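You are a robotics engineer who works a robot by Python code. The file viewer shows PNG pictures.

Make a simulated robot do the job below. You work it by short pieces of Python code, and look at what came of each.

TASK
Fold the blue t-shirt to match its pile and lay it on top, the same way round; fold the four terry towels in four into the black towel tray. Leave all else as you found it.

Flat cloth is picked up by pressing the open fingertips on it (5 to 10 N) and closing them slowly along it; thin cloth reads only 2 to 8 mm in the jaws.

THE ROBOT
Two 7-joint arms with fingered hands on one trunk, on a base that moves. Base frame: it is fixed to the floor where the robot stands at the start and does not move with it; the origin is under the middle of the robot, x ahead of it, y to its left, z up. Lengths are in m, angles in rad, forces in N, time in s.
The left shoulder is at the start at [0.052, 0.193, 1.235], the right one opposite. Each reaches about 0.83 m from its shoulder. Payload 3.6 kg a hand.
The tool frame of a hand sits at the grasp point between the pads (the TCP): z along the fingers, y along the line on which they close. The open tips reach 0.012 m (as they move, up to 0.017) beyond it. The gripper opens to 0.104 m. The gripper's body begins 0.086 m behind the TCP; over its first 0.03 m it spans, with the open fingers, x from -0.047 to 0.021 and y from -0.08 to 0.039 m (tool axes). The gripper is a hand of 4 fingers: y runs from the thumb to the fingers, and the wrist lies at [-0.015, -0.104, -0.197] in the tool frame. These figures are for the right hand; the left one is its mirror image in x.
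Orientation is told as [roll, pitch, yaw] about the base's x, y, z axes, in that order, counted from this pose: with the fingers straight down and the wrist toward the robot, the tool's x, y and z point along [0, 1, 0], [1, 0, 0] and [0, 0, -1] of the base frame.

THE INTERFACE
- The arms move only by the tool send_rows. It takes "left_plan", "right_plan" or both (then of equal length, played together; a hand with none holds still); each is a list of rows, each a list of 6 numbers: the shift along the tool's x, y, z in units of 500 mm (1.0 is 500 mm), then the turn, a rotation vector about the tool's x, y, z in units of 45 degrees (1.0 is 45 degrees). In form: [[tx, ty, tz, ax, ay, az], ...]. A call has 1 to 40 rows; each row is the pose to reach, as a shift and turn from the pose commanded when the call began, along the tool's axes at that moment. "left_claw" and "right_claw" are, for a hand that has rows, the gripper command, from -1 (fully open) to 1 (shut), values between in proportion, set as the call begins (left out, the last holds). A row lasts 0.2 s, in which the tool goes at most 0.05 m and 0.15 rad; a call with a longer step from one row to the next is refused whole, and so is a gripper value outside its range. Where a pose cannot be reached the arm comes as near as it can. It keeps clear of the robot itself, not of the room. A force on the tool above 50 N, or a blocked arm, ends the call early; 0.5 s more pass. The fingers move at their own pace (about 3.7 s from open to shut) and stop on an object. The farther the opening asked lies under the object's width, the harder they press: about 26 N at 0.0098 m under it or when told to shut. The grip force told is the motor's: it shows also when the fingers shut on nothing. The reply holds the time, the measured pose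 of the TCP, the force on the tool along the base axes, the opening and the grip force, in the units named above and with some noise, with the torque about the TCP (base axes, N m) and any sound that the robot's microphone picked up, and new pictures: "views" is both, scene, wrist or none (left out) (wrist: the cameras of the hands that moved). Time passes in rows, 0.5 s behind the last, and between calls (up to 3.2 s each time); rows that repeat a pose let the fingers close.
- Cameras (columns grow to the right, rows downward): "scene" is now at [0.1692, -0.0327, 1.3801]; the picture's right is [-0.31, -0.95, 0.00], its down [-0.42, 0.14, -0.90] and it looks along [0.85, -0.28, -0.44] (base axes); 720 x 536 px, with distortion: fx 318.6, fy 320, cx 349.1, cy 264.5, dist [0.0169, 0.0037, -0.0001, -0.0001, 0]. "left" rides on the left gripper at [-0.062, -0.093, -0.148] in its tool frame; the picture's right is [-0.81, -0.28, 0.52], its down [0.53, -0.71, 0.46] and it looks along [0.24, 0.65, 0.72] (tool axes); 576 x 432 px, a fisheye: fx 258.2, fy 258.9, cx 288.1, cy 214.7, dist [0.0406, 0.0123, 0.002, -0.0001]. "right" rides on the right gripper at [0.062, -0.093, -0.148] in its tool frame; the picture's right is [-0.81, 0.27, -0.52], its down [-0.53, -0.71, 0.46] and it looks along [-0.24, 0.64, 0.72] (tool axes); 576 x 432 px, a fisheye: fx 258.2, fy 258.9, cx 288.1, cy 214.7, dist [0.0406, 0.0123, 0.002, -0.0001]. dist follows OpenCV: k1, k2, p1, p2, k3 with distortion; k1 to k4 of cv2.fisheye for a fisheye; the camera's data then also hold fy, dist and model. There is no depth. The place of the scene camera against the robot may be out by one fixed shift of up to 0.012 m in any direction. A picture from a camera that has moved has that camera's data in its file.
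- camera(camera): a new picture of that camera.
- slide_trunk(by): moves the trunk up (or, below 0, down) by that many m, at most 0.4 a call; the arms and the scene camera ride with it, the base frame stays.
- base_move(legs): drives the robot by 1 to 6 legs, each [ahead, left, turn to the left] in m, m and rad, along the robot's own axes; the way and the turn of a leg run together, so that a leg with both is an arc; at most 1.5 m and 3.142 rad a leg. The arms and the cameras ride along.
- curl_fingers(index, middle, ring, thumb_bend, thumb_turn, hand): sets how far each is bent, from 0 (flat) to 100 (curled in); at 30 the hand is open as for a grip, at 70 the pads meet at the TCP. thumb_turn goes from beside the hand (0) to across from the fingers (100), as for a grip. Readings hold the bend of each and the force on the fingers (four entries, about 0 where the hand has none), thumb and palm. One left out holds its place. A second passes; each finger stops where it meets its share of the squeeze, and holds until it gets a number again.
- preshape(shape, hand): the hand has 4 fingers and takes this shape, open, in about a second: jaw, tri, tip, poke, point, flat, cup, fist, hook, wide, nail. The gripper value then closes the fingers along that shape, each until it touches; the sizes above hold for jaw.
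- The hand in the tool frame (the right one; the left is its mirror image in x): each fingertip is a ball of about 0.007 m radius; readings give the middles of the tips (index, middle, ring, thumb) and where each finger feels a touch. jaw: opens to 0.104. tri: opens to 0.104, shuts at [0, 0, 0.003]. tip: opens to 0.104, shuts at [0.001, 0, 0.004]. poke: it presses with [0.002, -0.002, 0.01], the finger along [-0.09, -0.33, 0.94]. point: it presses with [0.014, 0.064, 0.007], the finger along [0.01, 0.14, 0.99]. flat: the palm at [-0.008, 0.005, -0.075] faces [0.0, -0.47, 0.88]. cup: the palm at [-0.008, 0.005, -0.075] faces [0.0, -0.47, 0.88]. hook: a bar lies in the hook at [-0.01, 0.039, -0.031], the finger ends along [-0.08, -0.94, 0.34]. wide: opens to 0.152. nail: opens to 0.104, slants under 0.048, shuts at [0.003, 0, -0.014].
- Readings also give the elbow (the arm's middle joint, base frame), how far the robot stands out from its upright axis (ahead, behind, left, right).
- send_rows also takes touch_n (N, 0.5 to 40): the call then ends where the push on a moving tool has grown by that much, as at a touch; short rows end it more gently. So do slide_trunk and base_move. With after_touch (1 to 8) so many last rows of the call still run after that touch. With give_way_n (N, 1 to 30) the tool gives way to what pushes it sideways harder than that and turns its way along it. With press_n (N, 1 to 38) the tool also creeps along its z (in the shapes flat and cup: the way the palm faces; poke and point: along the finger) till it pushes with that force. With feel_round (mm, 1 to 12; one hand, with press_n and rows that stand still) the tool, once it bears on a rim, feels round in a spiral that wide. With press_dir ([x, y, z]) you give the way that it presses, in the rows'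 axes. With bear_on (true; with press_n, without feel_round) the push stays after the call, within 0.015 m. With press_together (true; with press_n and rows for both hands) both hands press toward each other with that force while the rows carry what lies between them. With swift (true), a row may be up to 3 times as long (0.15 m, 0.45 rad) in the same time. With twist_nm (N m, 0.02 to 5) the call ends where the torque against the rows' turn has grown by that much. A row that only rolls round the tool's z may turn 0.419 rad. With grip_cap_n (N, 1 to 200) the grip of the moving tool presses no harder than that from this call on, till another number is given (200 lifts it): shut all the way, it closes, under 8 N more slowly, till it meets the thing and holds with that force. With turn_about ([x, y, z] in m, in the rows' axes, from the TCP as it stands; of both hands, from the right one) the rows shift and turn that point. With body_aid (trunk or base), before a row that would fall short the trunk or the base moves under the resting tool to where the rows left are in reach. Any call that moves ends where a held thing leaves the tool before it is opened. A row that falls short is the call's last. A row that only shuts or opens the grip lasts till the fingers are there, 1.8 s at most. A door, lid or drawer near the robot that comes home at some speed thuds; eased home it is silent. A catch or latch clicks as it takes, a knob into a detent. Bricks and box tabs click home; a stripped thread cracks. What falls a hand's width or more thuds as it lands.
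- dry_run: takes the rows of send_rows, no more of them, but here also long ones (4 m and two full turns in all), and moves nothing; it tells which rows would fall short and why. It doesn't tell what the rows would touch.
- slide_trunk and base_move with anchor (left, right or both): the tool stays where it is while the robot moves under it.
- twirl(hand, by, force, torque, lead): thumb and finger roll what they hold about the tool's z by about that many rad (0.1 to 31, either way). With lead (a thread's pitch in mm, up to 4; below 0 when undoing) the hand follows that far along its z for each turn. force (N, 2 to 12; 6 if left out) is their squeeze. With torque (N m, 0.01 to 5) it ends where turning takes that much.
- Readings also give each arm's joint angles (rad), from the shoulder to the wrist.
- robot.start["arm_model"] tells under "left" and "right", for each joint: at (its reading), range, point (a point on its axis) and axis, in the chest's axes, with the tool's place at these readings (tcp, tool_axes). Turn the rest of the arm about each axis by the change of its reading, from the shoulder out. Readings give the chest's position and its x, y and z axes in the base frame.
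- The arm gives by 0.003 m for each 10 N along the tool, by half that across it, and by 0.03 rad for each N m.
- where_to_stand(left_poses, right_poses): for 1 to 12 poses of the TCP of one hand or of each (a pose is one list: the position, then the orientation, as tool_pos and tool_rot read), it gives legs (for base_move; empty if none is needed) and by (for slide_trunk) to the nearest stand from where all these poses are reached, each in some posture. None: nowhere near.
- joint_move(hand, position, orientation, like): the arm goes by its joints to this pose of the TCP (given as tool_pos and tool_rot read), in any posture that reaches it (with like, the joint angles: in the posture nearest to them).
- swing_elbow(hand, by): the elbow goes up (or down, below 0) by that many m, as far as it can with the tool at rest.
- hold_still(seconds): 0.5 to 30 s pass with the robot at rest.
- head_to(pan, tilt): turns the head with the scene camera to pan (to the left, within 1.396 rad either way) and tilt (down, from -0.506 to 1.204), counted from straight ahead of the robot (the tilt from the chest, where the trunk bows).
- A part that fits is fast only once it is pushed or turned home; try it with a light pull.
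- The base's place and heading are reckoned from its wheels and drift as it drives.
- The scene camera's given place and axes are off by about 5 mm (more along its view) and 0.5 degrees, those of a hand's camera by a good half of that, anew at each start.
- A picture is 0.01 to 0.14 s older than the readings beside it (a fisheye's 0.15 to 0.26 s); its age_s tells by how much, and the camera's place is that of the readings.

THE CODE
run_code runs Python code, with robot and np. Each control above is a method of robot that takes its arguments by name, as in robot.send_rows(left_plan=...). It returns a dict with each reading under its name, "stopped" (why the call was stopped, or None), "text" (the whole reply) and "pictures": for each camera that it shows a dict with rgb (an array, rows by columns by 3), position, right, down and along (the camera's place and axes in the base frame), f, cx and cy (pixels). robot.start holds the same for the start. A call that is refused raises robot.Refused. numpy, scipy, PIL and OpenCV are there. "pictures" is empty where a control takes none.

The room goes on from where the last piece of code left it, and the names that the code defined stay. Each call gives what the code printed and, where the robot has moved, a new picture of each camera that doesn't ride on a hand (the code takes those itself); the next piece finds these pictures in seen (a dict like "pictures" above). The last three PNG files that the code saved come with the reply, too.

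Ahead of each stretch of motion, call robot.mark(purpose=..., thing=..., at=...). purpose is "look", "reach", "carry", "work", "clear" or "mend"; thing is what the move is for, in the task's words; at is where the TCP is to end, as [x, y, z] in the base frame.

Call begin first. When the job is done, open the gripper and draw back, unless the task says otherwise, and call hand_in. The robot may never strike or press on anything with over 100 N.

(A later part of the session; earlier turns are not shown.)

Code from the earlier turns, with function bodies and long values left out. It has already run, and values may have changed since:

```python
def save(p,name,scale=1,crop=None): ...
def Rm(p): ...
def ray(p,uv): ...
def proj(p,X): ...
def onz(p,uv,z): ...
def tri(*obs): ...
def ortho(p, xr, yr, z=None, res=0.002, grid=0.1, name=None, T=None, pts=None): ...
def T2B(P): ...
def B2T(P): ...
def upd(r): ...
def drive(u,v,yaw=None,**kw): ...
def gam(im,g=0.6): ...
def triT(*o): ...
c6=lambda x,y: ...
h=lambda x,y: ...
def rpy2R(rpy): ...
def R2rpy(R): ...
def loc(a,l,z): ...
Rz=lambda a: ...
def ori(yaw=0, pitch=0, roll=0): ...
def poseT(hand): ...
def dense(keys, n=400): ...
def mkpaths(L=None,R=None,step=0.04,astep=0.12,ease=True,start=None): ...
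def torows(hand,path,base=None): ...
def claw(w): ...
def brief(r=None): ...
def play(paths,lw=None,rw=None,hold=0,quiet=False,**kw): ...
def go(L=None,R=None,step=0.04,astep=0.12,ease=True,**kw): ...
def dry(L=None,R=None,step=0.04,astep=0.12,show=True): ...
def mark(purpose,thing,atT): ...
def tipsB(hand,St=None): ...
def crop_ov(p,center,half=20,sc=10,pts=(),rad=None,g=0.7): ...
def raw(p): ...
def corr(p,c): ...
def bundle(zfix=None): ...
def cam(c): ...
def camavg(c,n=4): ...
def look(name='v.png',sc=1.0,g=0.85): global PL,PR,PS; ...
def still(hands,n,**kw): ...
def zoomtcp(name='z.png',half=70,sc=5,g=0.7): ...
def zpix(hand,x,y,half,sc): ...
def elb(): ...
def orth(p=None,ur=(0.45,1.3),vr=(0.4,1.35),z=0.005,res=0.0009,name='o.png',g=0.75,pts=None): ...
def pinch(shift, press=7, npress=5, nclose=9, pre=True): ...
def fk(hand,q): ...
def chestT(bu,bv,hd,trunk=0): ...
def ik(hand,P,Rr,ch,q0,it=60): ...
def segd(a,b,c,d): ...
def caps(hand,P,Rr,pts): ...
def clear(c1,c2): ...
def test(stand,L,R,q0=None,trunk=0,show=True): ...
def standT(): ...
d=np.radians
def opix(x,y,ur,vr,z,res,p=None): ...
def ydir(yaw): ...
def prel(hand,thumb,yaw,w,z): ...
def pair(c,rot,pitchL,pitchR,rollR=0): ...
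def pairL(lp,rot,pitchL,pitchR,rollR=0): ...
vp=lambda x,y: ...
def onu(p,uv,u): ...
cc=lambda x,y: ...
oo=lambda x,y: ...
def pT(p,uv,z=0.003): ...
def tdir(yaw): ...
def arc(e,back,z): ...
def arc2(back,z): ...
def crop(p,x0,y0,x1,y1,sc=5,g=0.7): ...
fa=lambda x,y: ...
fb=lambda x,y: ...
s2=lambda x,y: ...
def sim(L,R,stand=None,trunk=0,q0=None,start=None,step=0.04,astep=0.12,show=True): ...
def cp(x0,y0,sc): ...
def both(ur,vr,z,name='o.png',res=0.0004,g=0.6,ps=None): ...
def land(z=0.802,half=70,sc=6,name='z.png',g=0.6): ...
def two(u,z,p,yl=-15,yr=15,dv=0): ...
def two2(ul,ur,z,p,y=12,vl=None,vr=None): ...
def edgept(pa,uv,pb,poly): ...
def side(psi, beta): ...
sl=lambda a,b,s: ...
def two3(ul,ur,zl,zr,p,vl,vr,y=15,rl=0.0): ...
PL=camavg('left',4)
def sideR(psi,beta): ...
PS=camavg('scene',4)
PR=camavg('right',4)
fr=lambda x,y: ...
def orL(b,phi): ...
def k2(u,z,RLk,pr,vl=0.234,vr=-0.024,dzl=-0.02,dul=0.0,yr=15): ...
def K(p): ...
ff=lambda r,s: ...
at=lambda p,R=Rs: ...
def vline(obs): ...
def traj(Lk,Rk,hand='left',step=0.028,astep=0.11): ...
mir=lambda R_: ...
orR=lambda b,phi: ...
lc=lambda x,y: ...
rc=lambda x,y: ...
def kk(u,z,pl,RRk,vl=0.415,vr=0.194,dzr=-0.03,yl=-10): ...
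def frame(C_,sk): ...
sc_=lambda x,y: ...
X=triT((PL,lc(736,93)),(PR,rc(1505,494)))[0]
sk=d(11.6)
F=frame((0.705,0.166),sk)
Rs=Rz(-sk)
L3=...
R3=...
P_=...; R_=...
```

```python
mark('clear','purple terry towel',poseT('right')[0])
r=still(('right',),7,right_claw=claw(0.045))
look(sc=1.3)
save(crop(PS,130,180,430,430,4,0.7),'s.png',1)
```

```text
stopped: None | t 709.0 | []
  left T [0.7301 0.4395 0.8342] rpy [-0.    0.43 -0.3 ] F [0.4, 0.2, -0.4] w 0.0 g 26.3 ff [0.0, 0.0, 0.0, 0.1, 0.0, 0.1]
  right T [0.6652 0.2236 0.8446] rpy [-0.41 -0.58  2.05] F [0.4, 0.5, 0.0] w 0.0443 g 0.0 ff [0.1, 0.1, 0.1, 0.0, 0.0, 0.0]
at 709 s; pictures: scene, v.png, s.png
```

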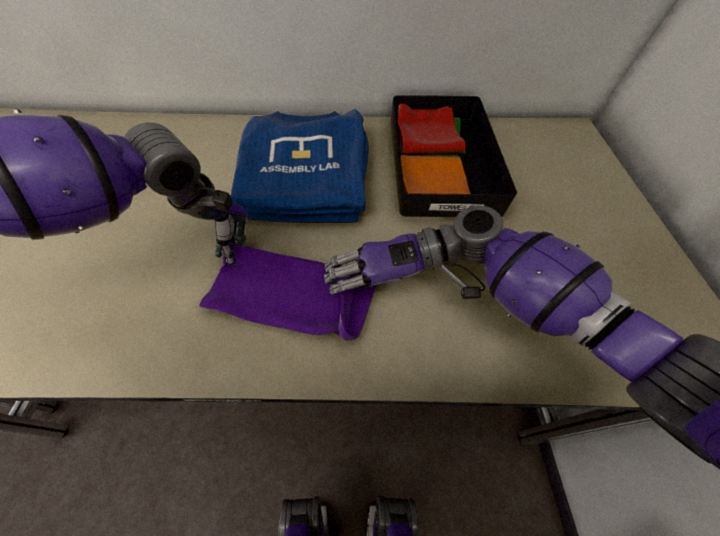

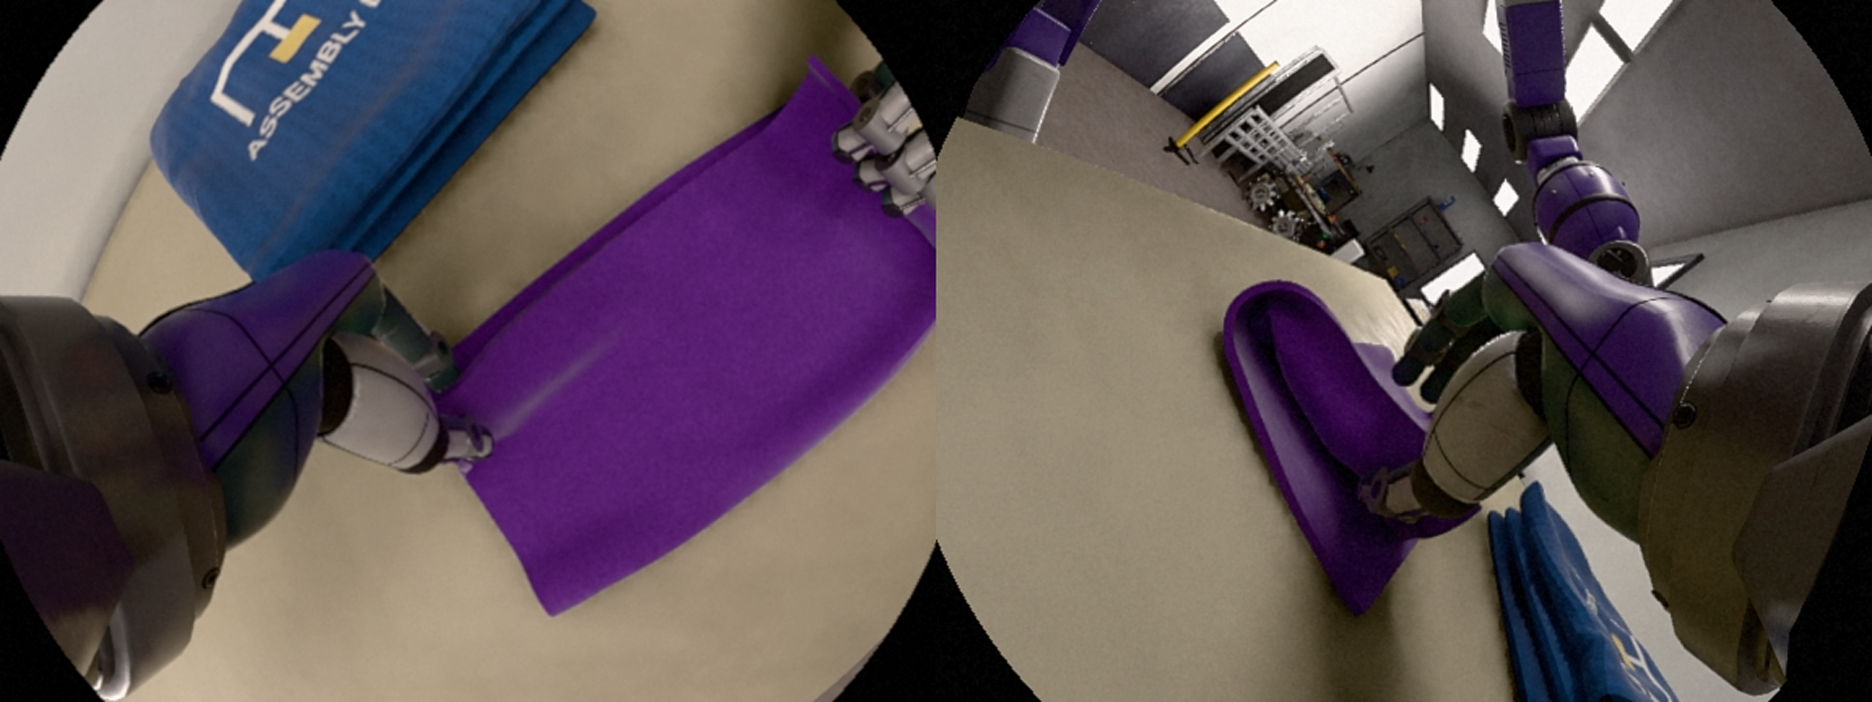

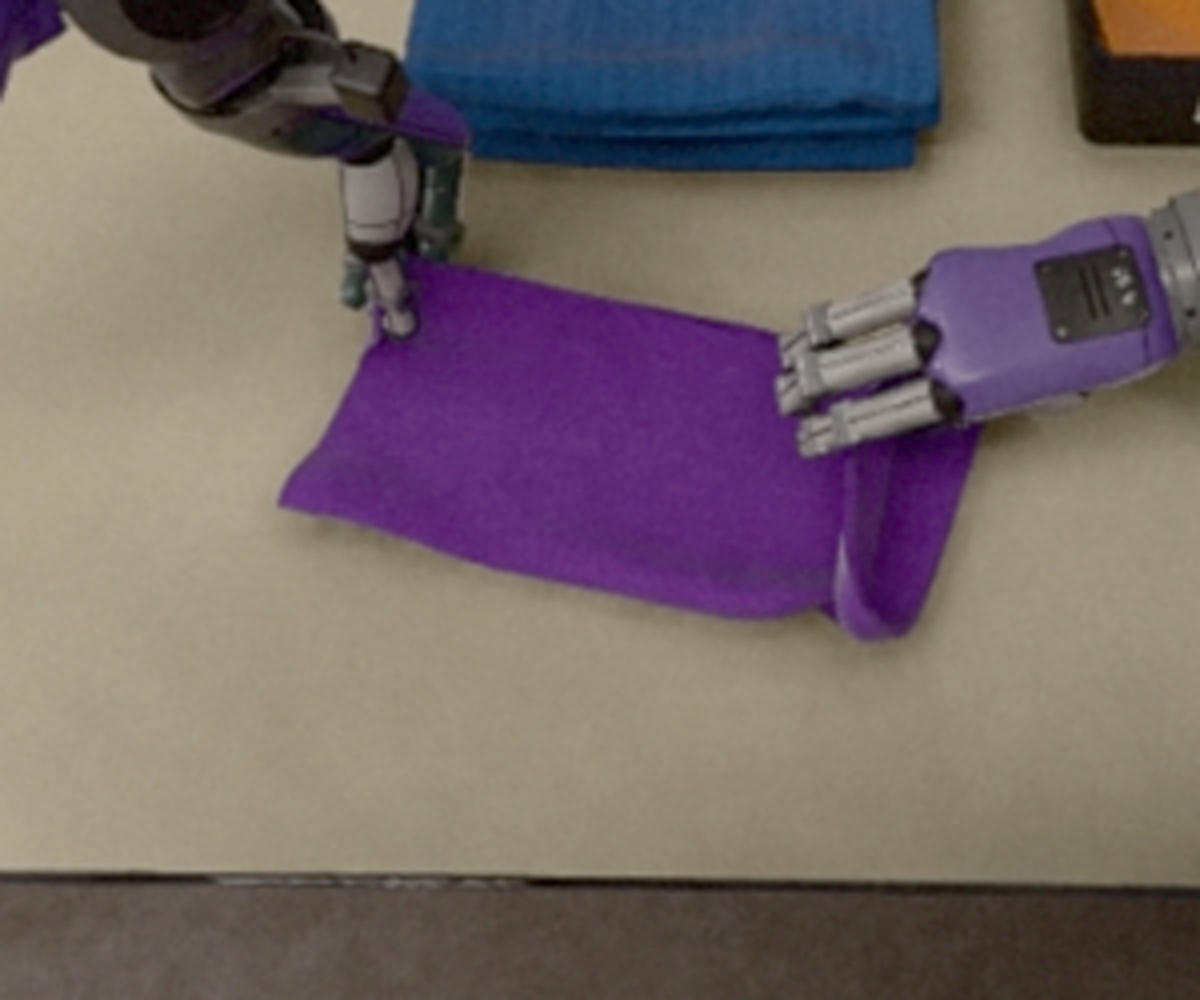

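```python
Rn=poseT('right')[1]; Re=ori(d(82),-0.12,0)
R4=[((0.657,0.197,0.839),sl(Rn,Re,0.4)),((0.647,0.162,0.833),sl(Rn,Re,0.75)),((0.638,0.125,0.832),Re),((0.632,0.105,0.86),ori(d(80),-0.06,0))]
for P_,R_ in R4: print(np.round(P_+R_@[0,-0.03,0.003],3),np.round(P_+R_@[0.006,0.03,0.003],3),np.round(P_+R_@[-0.028,0.03,0.0],3))
t=dry(None,R4,step=0.015,astep=0.09)
if 'every row' in t:
    mark('clear','purple terry towel',R4[-1][0])
    r=go(None,R4,step=0.015,astep=0.09,hold=1); elb()
    look(sc=1.3)
    save(crop(PS,130,180,430,430,4,0.7),'s.png',1)
```

```text
[0.663 0.171 0.824] [0.646 0.224 0.848] [0.679 0.227 0.856]
[0.647 0.134 0.823] [0.642 0.192 0.837] [0.675 0.19  0.842]
[0.634 0.096 0.825] [0.636 0.156 0.833] [0.67  0.151 0.836]
[0.627 0.076 0.855] [0.631 0.136 0.859] [0.665 0.13  0.862]
13 rows: every row is in reach
stopped: None | t 711.9 | []
  left T [0.7302 0.4397 0.8341] rpy [-0.    0.43 -0.3 ] F [0.2, 0.2, -0.4] w 0.0 g 26.2 ff [0.0, 0.0, 0.0, 0.0, 0.1, 0.0]
  right T [0.6319 0.1054 0.8596] rpy [-0.   -0.06  1.39] F [0.3, 0.4, -0.2] w 0.0443 g 0.1 ff [0.0, 0.0, 0.0, 0.0, 0.0, 0.0]
  elbows T [0.5089 0.627  1.155 ] [ 0.427  -0.2182  1.088 ]
at 712 s; pictures: scene, v.png, s.png
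```

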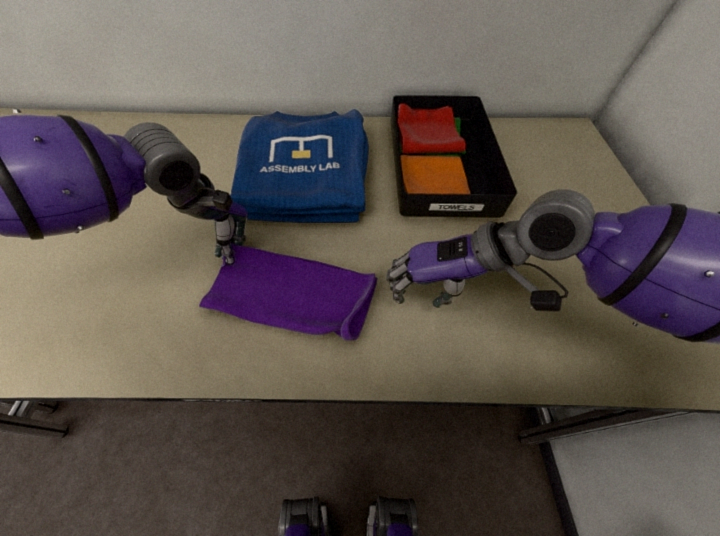

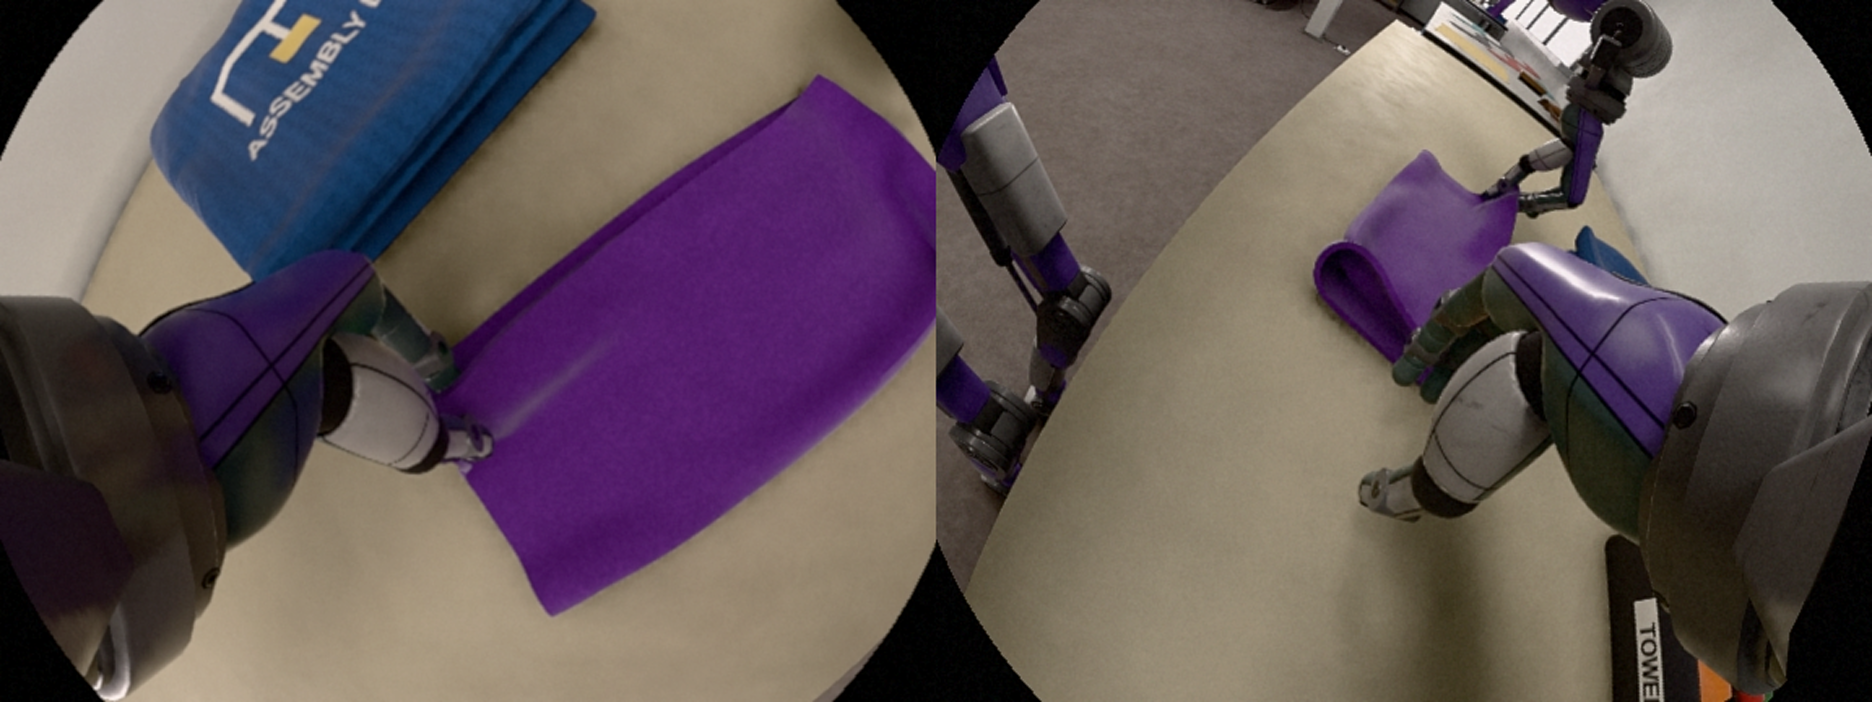

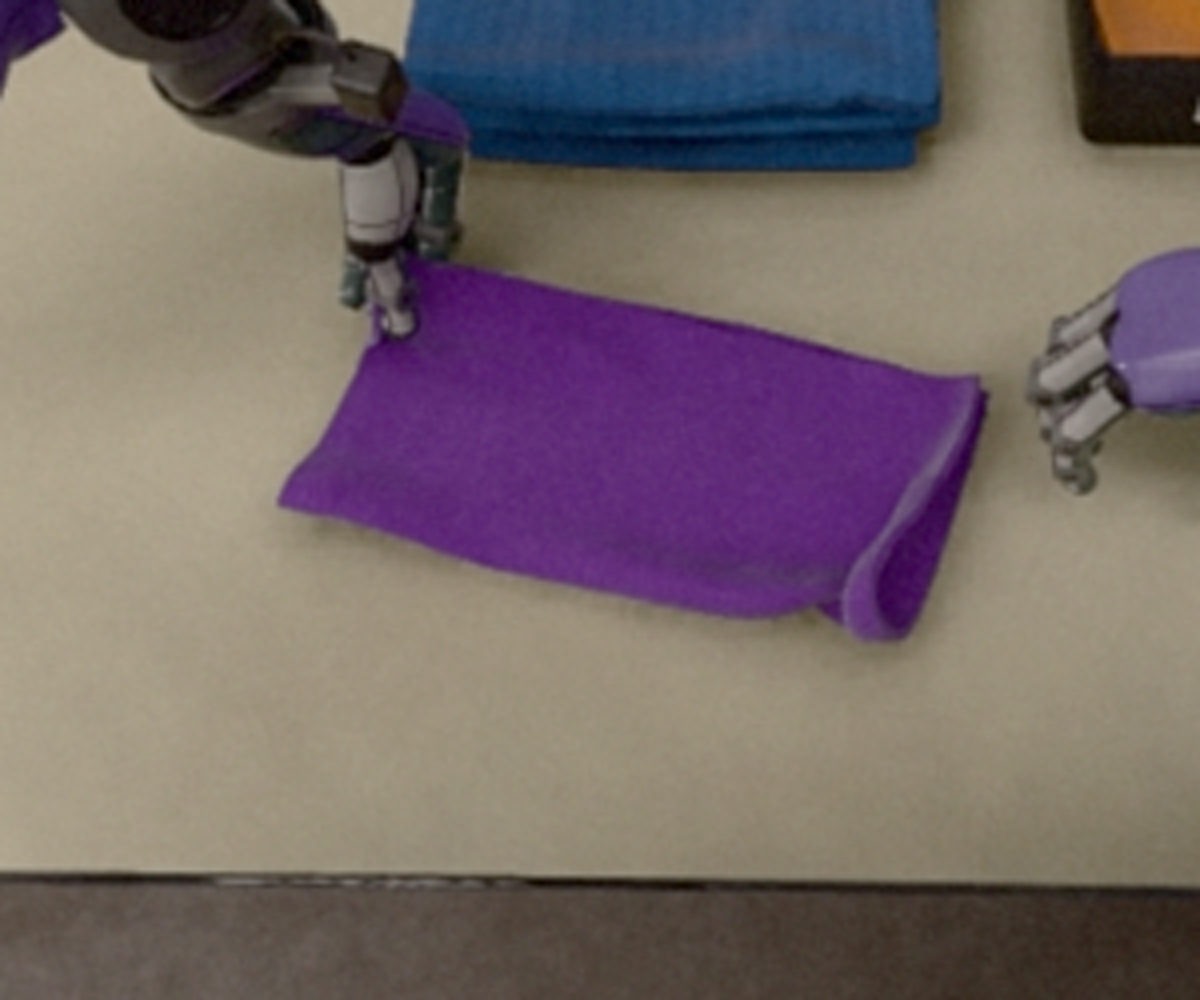

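```python
PS=camavg('scene',6); PR=camavg('right',4)
save(np.hstack([crop(PS,300,260,390,350,10,0.55),crop(PR,215,125,315,225,9,0.5)]),'z.png',1)
```

```text
at 712 s; pictures: z.png
```

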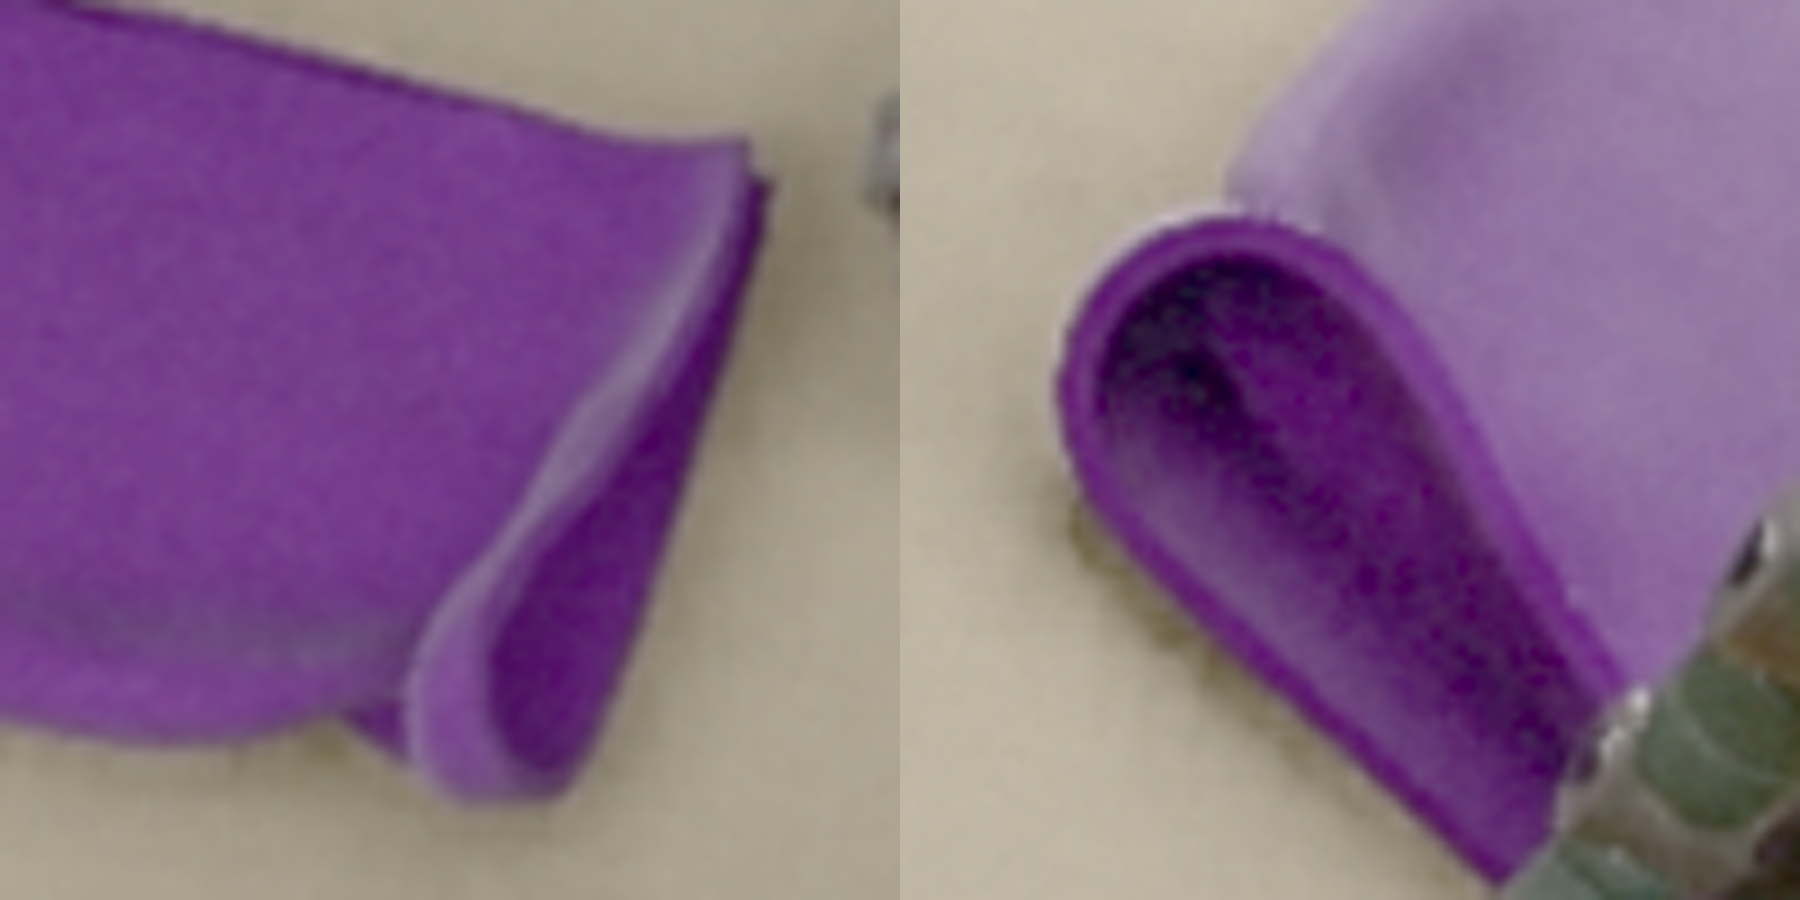

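```python
cs_=np.array([(742,148),(700,250),(640,355),(560,470),(500,560),(465,650),(470,740),(520,785),(570,770),(610,680),(680,460),(765,180)],float)
cr_=np.array([(1610,680),(1510,520),(1420,350),(1340,265),(1240,235),(1130,275),(1078,380),(1095,490),(1200,610),(1350,745),(1500,870)],float)
def dens(c,n=200):
    s=np.r_[0,np.cumsum(np.linalg.norm(np.diff(c,axis=0),axis=1))]; t=np.linspace(0,s[-1],n)
    return np.stack([np.interp(t,s,c[:,0]),np.interp(t,s,c[:,1])],1)
A_=dens(cs_)/10+[300,260]
a_=np.array([-np.cos(sk),np.sin(sk)]); b_=np.array([np.sin(sk),np.cos(sk)])
st=lambda X:np.r_[(X[:2]-[0.705,0.166])@a_,(X[:2]-[0.705,0.166])@b_,X[2]]
for i,q in enumerate(cr_):
    q=np.array([(q[0]-900)/9+215,q[1]/9+125]); res=[]
    for j,p in enumerate(A_):
        X,e=triT((PS,p),(PR,q)); res.append((np.abs(e).sum(),j,X))
    e=np.array([r_[0] for r_ in res]); idx=[j for j in range(1,199) if e[j]<=e[j-1] and e[j]<=e[j+1] and e[j]<2.5]
    print(i,[(j,np.round(st(res[j][2]),3).tolist()) for j in idx])
for n,p in [('foldR',(150,740)),('dimple',(340,710)),('loop',(500,805))]: print(n,st(pT(PS,(300+p[0]/10,260+p[1]/10),0.016)))
for n,p in [('foldL',(279,503)),('foldM',(500,568))]: print(n,st(pT(PS,(130+p[0]/4,180+p[1]/4),0.016)))
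```

```text
0 [(36, [0.062, 0.018, 0.831]), (170, [0.066, 0.004, 0.843])]
1 [(50, [0.082, 0.024, 0.836]), (159, [0.086, 0.005, 0.852])]
2 [(63, [0.102, 0.029, 0.844]), (149, [0.103, 0.006, 0.862])]
3 [(73, [0.114, 0.032, 0.846]), (140, [0.115, 0.007, 0.864])]
4 [(84, [0.125, 0.033, 0.84]), (130, [0.125, 0.008, 0.859])]
5 [(96, [0.133, 0.029, 0.829]), (118, [0.132, 0.011, 0.844])]
6 [(101, [0.131, 0.025, 0.815]), (105, [0.132, 0.021, 0.818]), (109, [0.132, 0.017, 0.822]), (113, [0.131, 0.014, 0.826])]
7 [(98, [0.123, 0.029, 0.797]), (116, [0.122, 0.013, 0.813])]
8 [(85, [0.102, 0.038, 0.782]), (129, [0.104, 0.011, 0.81])]
9 [(67, [0.076, 0.037, 0.778]), (146, [0.081, 0.008, 0.808])]
10 [(46, [0.052, 0.026, 0.786]), (162, [0.058, 0.006, 0.807])]
foldR [0.1379 0.0845 0.815 ]
dimple [0.1262 0.0546 0.815 ]
loop [0.1369 0.0249 0.815 ]
foldL [0.1287 0.2964 0.815 ]
foldM [0.138  0.1904 0.815 ]
at 712 s; pictures: none, as the robot has not moved
```

```python
Rq=ori(d(78.4),-0.1,0)
R5=[(F(0.085,0.0,0.874),Rq),(F(0.10,0.075,0.872),Rq),(F(0.104,0.103,0.85),Rq),(F(0.104,0.088,0.830),Rq),(F(0.102,0.06,0.827),Rq),(F(0.10,0.040,0.826),Rq)]
t=dry(None,R5,step=0.018,astep=0.09)
if 'every row' in t:
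    mark('work','purple terry towel: smooth its end',R5[-1][0])
    r=go(None,R5,step=0.018,astep=0.09,hold=1); elb()
    look(sc=1.3)
    save(crop(PS,130,180,430,430,4,0.7),'s.png',1)
```

```text
16 rows: every row is in reach
stopped: None | t 715.6 | []
  left T [0.7302 0.4397 0.8341] rpy [-0.    0.43 -0.3 ] F [0.4, 0.4, -0.4] w 0.0 g 26.1 ff [0.0, 0.0, 0.0, 0.0, 0.0, 0.0]
  right T [0.6151 0.2248 0.8265] rpy [ 0.   -0.1   1.37] F [0.1, 0.6, -0.2] w 0.0443 g 0.1 ff [0.0, 0.0, 0.0, 0.0, 0.1, 0.1]
  elbows T [0.5089 0.627  1.155 ] [ 0.4588 -0.1492  1.031 ]
at 716 s; pictures: scene, v.png, s.png
```

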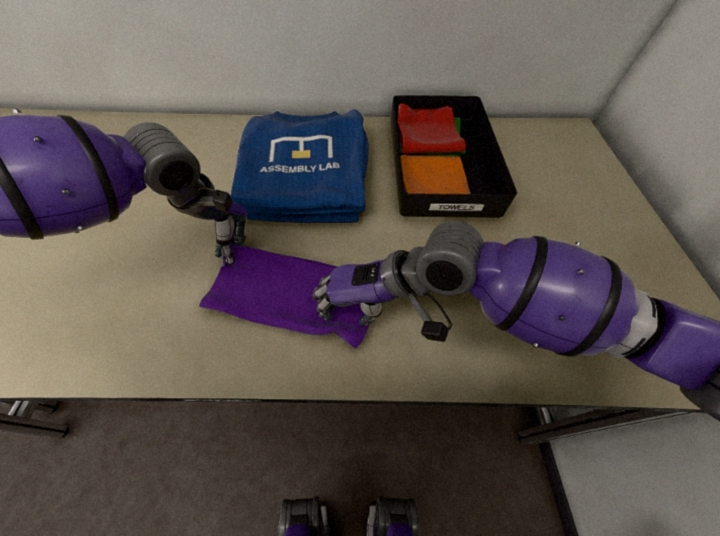

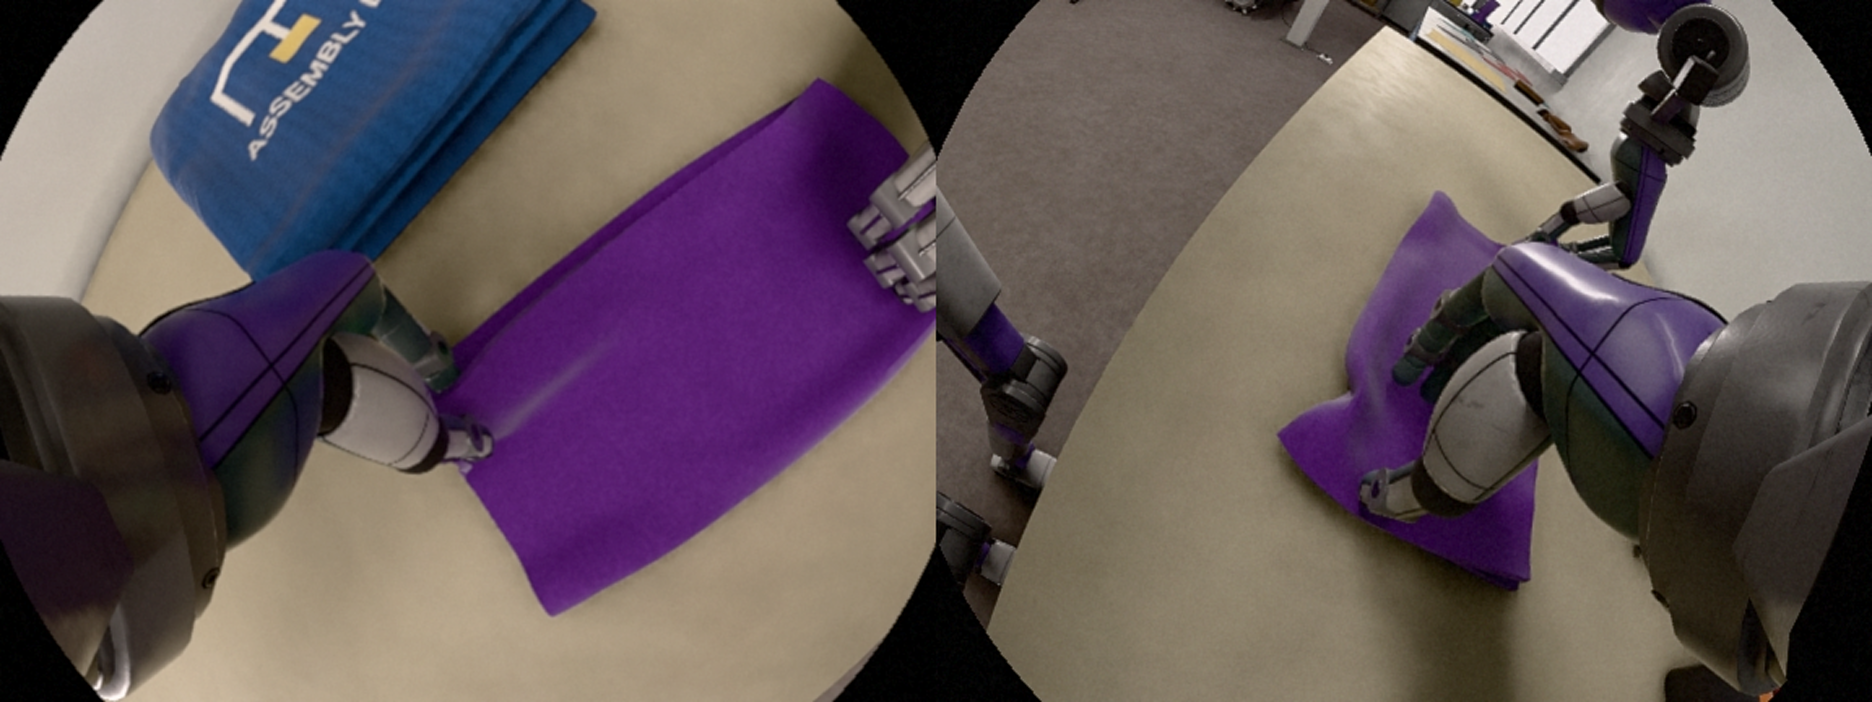

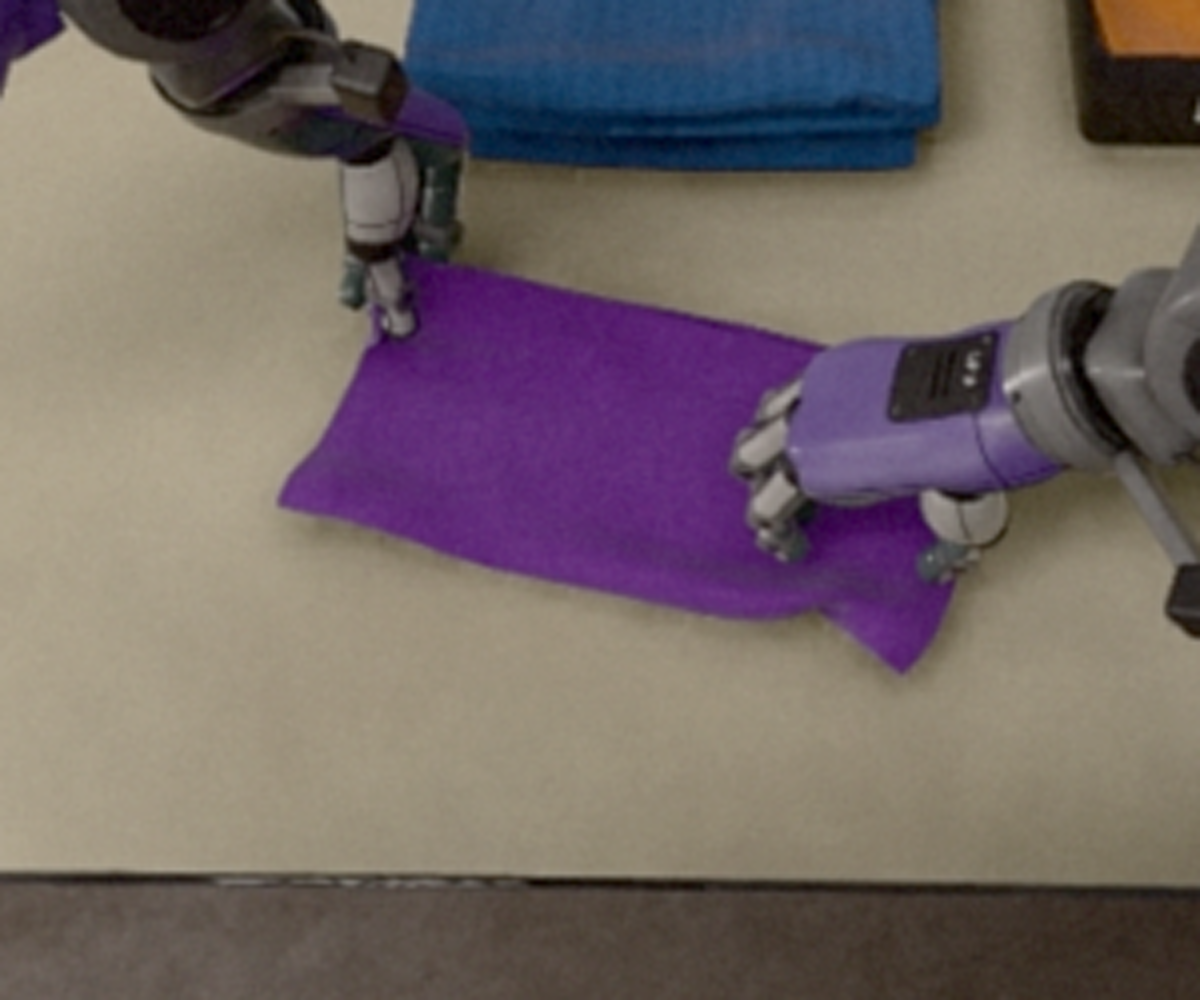

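```python
for p in [(1279,436),(1310,481),(1345,512),(1400,543),(1450,568),(1515,592),(1530,580)]:
    print(p,np.round(st(pT(PR,rc(*p),0.003)),4),np.round(st(pT(PR,rc(*p),0.010)),4))
save(crop(PR,200,250,380,380,8,0.5),'z.png',1)
RLp=ori(d(-40),-0.3); Pl,Rl=poseT('left')
L6=[(Pl+[0.010,0.022,0.006],Rl),(Pl+[0.012,0.045,0.04],ori(d(-20),0.3)),((0.715,0.48,0.95),ori(d(-30),0.0)),((0.6835,0.466,1.02),RLp)]
Rq=ori(d(78.4),-0.025,0)
R6=[(F(0.097,0.040,0.834),Rq),(F(0.088,0.041,0.838),Rq),(F(0.079,0.042,0.836),Rq),(F(0.077,0.042,0.830),Rq)]
sim(L6,R6,step=0.025,astep=0.1); t=dry(L6,R6,step=0.025,astep=0.1)
```

```text
(1279, 436) [0.1434 0.0188 0.802 ] [0.1442 0.015  0.809 ]
(1310, 481) [0.123  0.0074 0.802 ] [0.1247 0.0041 0.809 ]
(1345, 512) [0.1036 0.0022 0.802 ] [ 0.1061 -0.0008  0.809 ]
(1400, 543) [0.074  0.0004 0.802 ] [ 0.0778 -0.0026  0.809 ]
(1450, 568) [ 0.0443 -0.0009  0.802 ] [ 0.0494 -0.0038  0.809 ]
(1515, 592) [-0.0005  0.0002  0.802 ] [ 0.0065 -0.0028  0.809 ]
(1530, 580) [-0.0112  0.0101  0.802 ] [-0.0037  0.0067  0.809 ]
sim: max err [0.0002 0.0001] min clear 0.165 min elbow z [1.1576 1.0334] R elbow v min -0.14 j4 max [2.19 1.95] q end [ 1.7  1.6 -1.5  2.2  1.6 -0.5 -0.1] [ 1.1  0.6 -1.2  1.9  1.1 -1.  -0.3]
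11 rows: every row is in reach
at 716 s; pictures: scene, z.png
```

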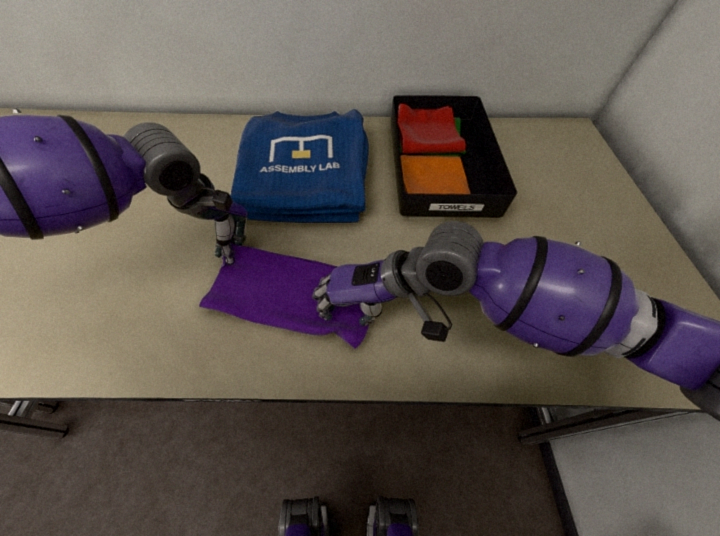

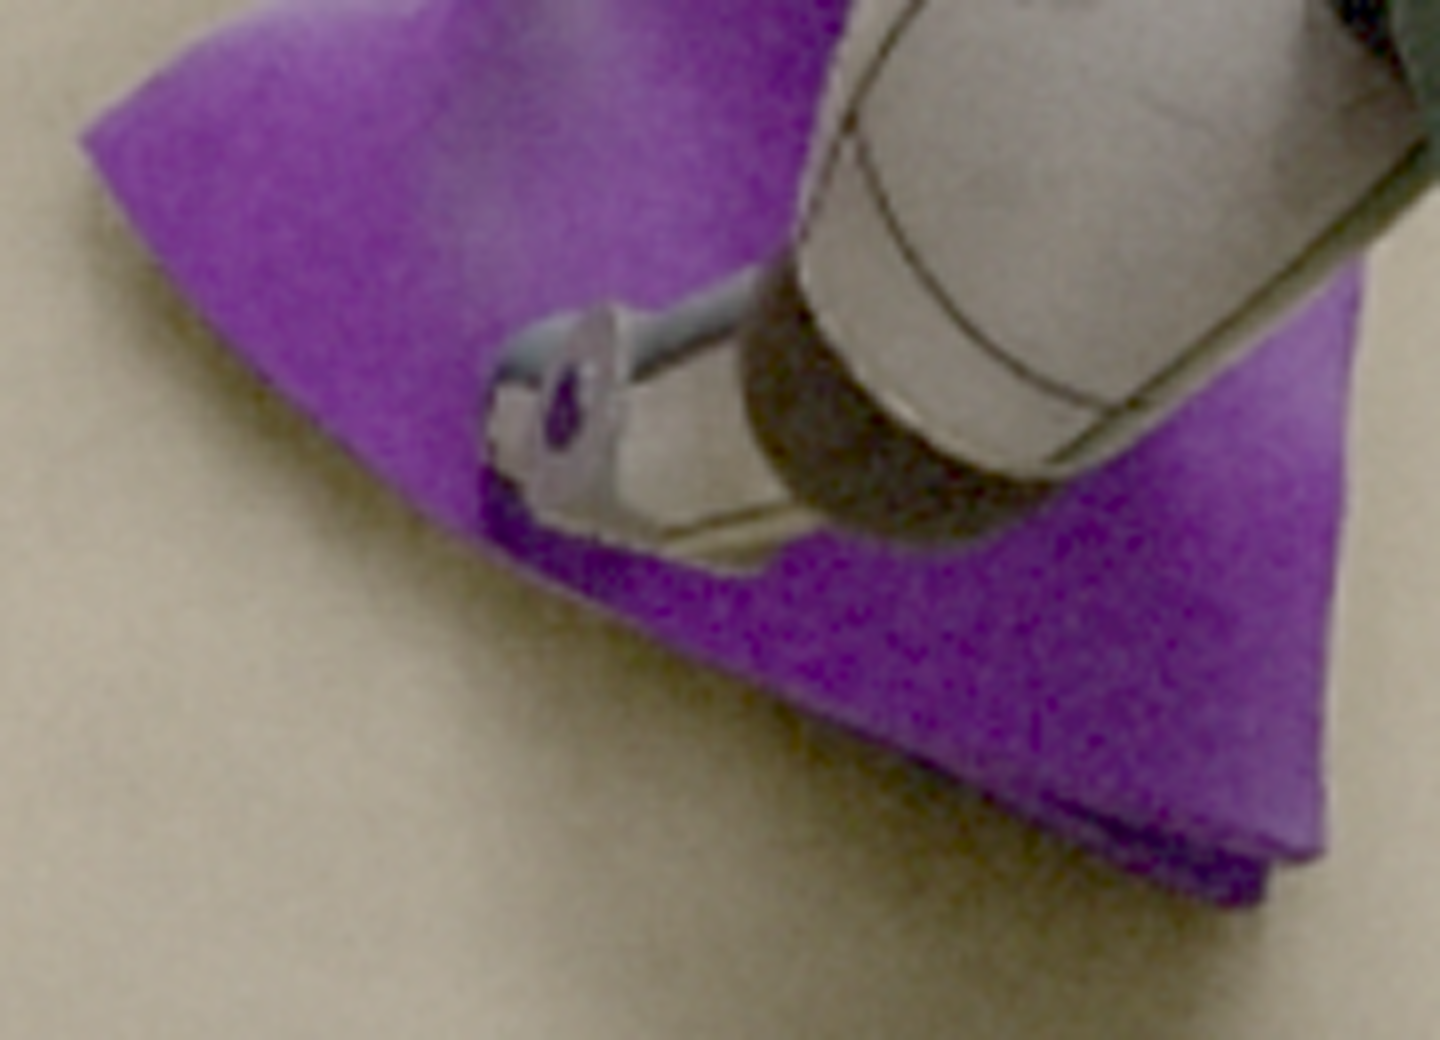

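```python
mark('clear','purple terry towel',L6[-1][0])
r=still(('left',),5,left_claw=claw(0.04))
r=go(L6,R6,step=0.022,astep=0.1,rw=0.04,hold=1); elb()
look(sc=1.3)
save(crop(PS,130,180,430,430,4,0.7),'s.png',1)
```

```text
stopped: None | t 717.4 | []
  left T [0.7302 0.4396 0.8342] rpy [-0.    0.43 -0.3 ] F [0.6, 0.5, -0.4] w 0.0403 g 0.0 ff [0.0, 0.1, 0.0, 0.0, 0.1, 0.1]
  right T [0.6149 0.2249 0.8265] rpy [ 0.   -0.1   1.37] F [0.3, 0.5, -0.2] w 0.0443 g 0.1 ff [0.1, 0.1, 0.0, 0.0, 0.1, 0.0]
stopped: None | t 720.4 | []
  left T [0.6852 0.4663 1.0203] rpy [-0.   -0.29 -0.7 ] F [0.3, 0.0, 0.1] w 0.0403 g 0.1 ff [0.1, 0.1, 0.1, 0.0, 0.1, 0.0]
  right T [0.6378 0.2231 0.8301] rpy [-0.   -0.02  1.36] F [0.2, 0.2, 0.0] w 0.0407 g 0.0 ff [0.1, 0.0, 0.0, 0.0, 0.1, 0.0]
  elbows T [0.3282 0.7233 1.226 ] [ 0.4789 -0.133   1.035 ]
at 720 s; pictures: scene, v.png, s.png
```

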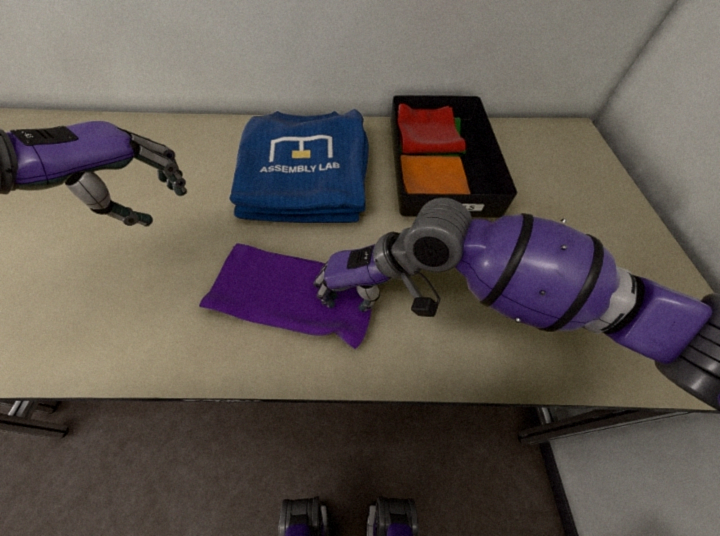

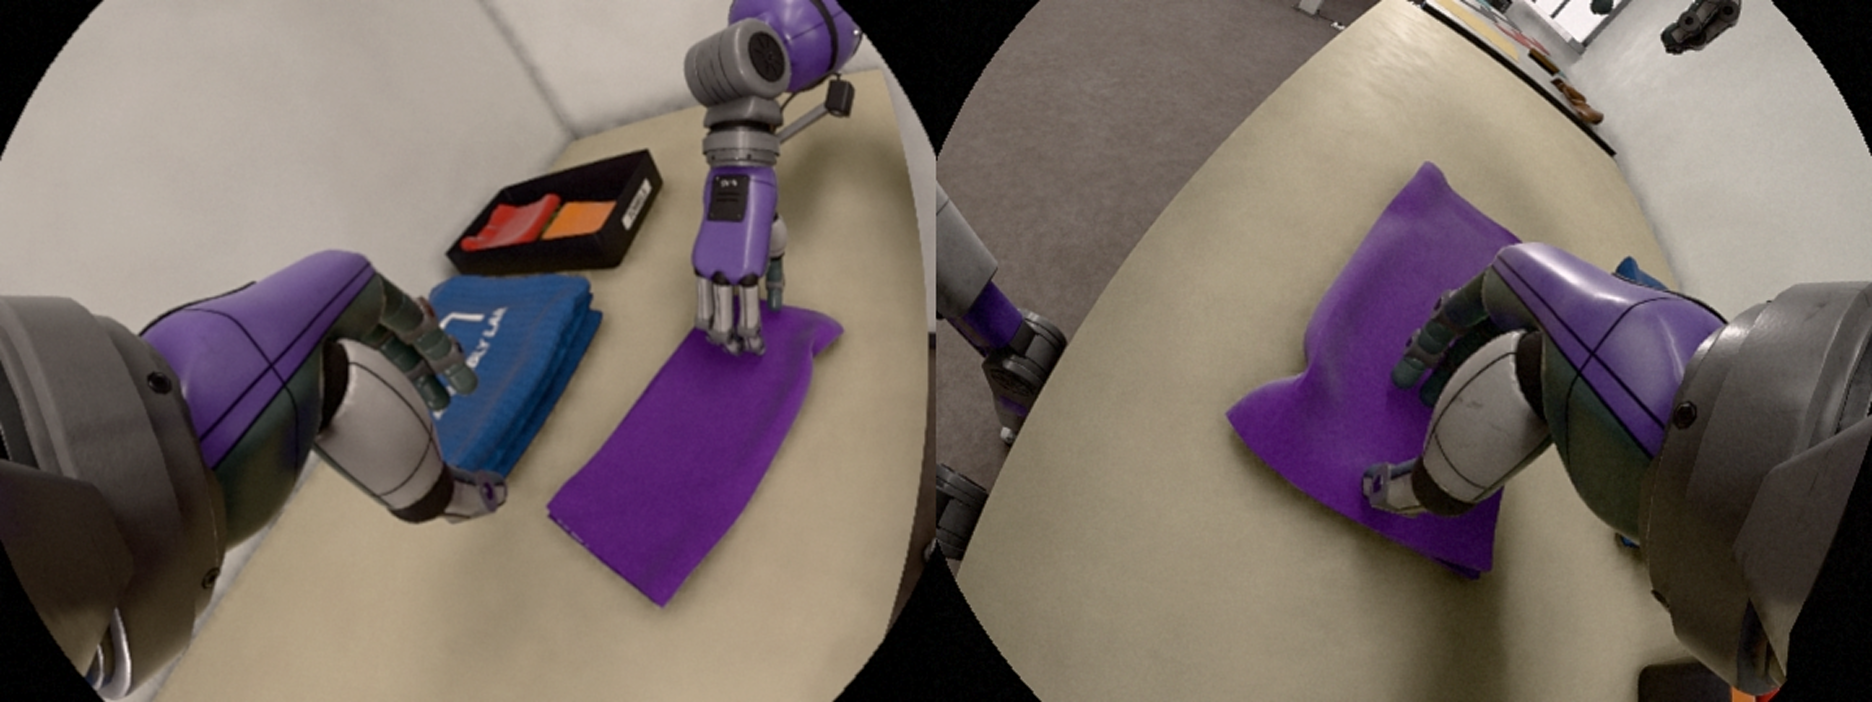

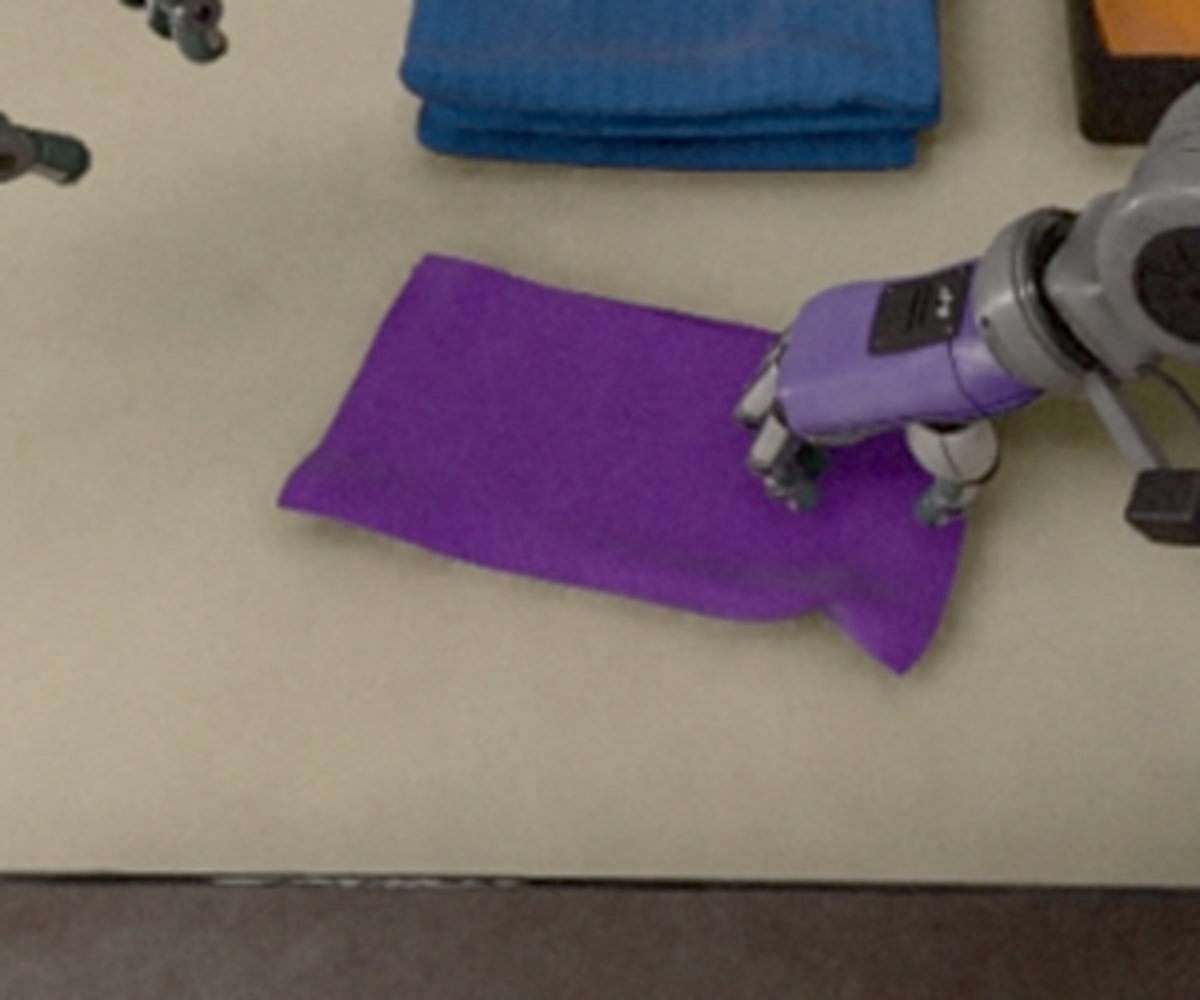

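```python
mark('reach','purple terry towel: end of the strip',F(0.077,0.042,0.815))
r=pinch({'right':(0,0,0)},press=7,npress=8,nclose=9)
look(sc=1.3)
```

```text
stopped: None | t 722.5 | []
  left T [0.6846 0.4661 1.0205] rpy [ 0.   -0.29 -0.7 ] F [0.6, 0.0, 0.1] w 0.0403 g 0.1 ff [0.0, 0.0, 0.0, 0.0, 0.0, 0.1]
  right T [0.6378 0.2237 0.8172] rpy [-0.   -0.02  1.37] F [0.6, -1.0, 6.3] w 0.04 g 0.0 ff [0.0, 0.0, 0.1, 0.0, 0.1, 0.0]
stopped: None | t 726.5 | []
  left T [0.6847 0.4663 1.0206] rpy [-0.   -0.29 -0.7 ] F [0.4, 0.0, 0.1] w 0.0403 g 0.0 ff [0.1, 0.0, 0.0, 0.0, 0.0, 0.0]
  right T [0.6383 0.2245 0.8185] rpy [-0.   -0.03  1.37] F [0.2, -0.5, 6.3] w 0.0 g 26.4 ff [0.1, 0.0, 0.0, 0.0, 0.0, 0.1]
at 727 s; pictures: scene, v.png
```

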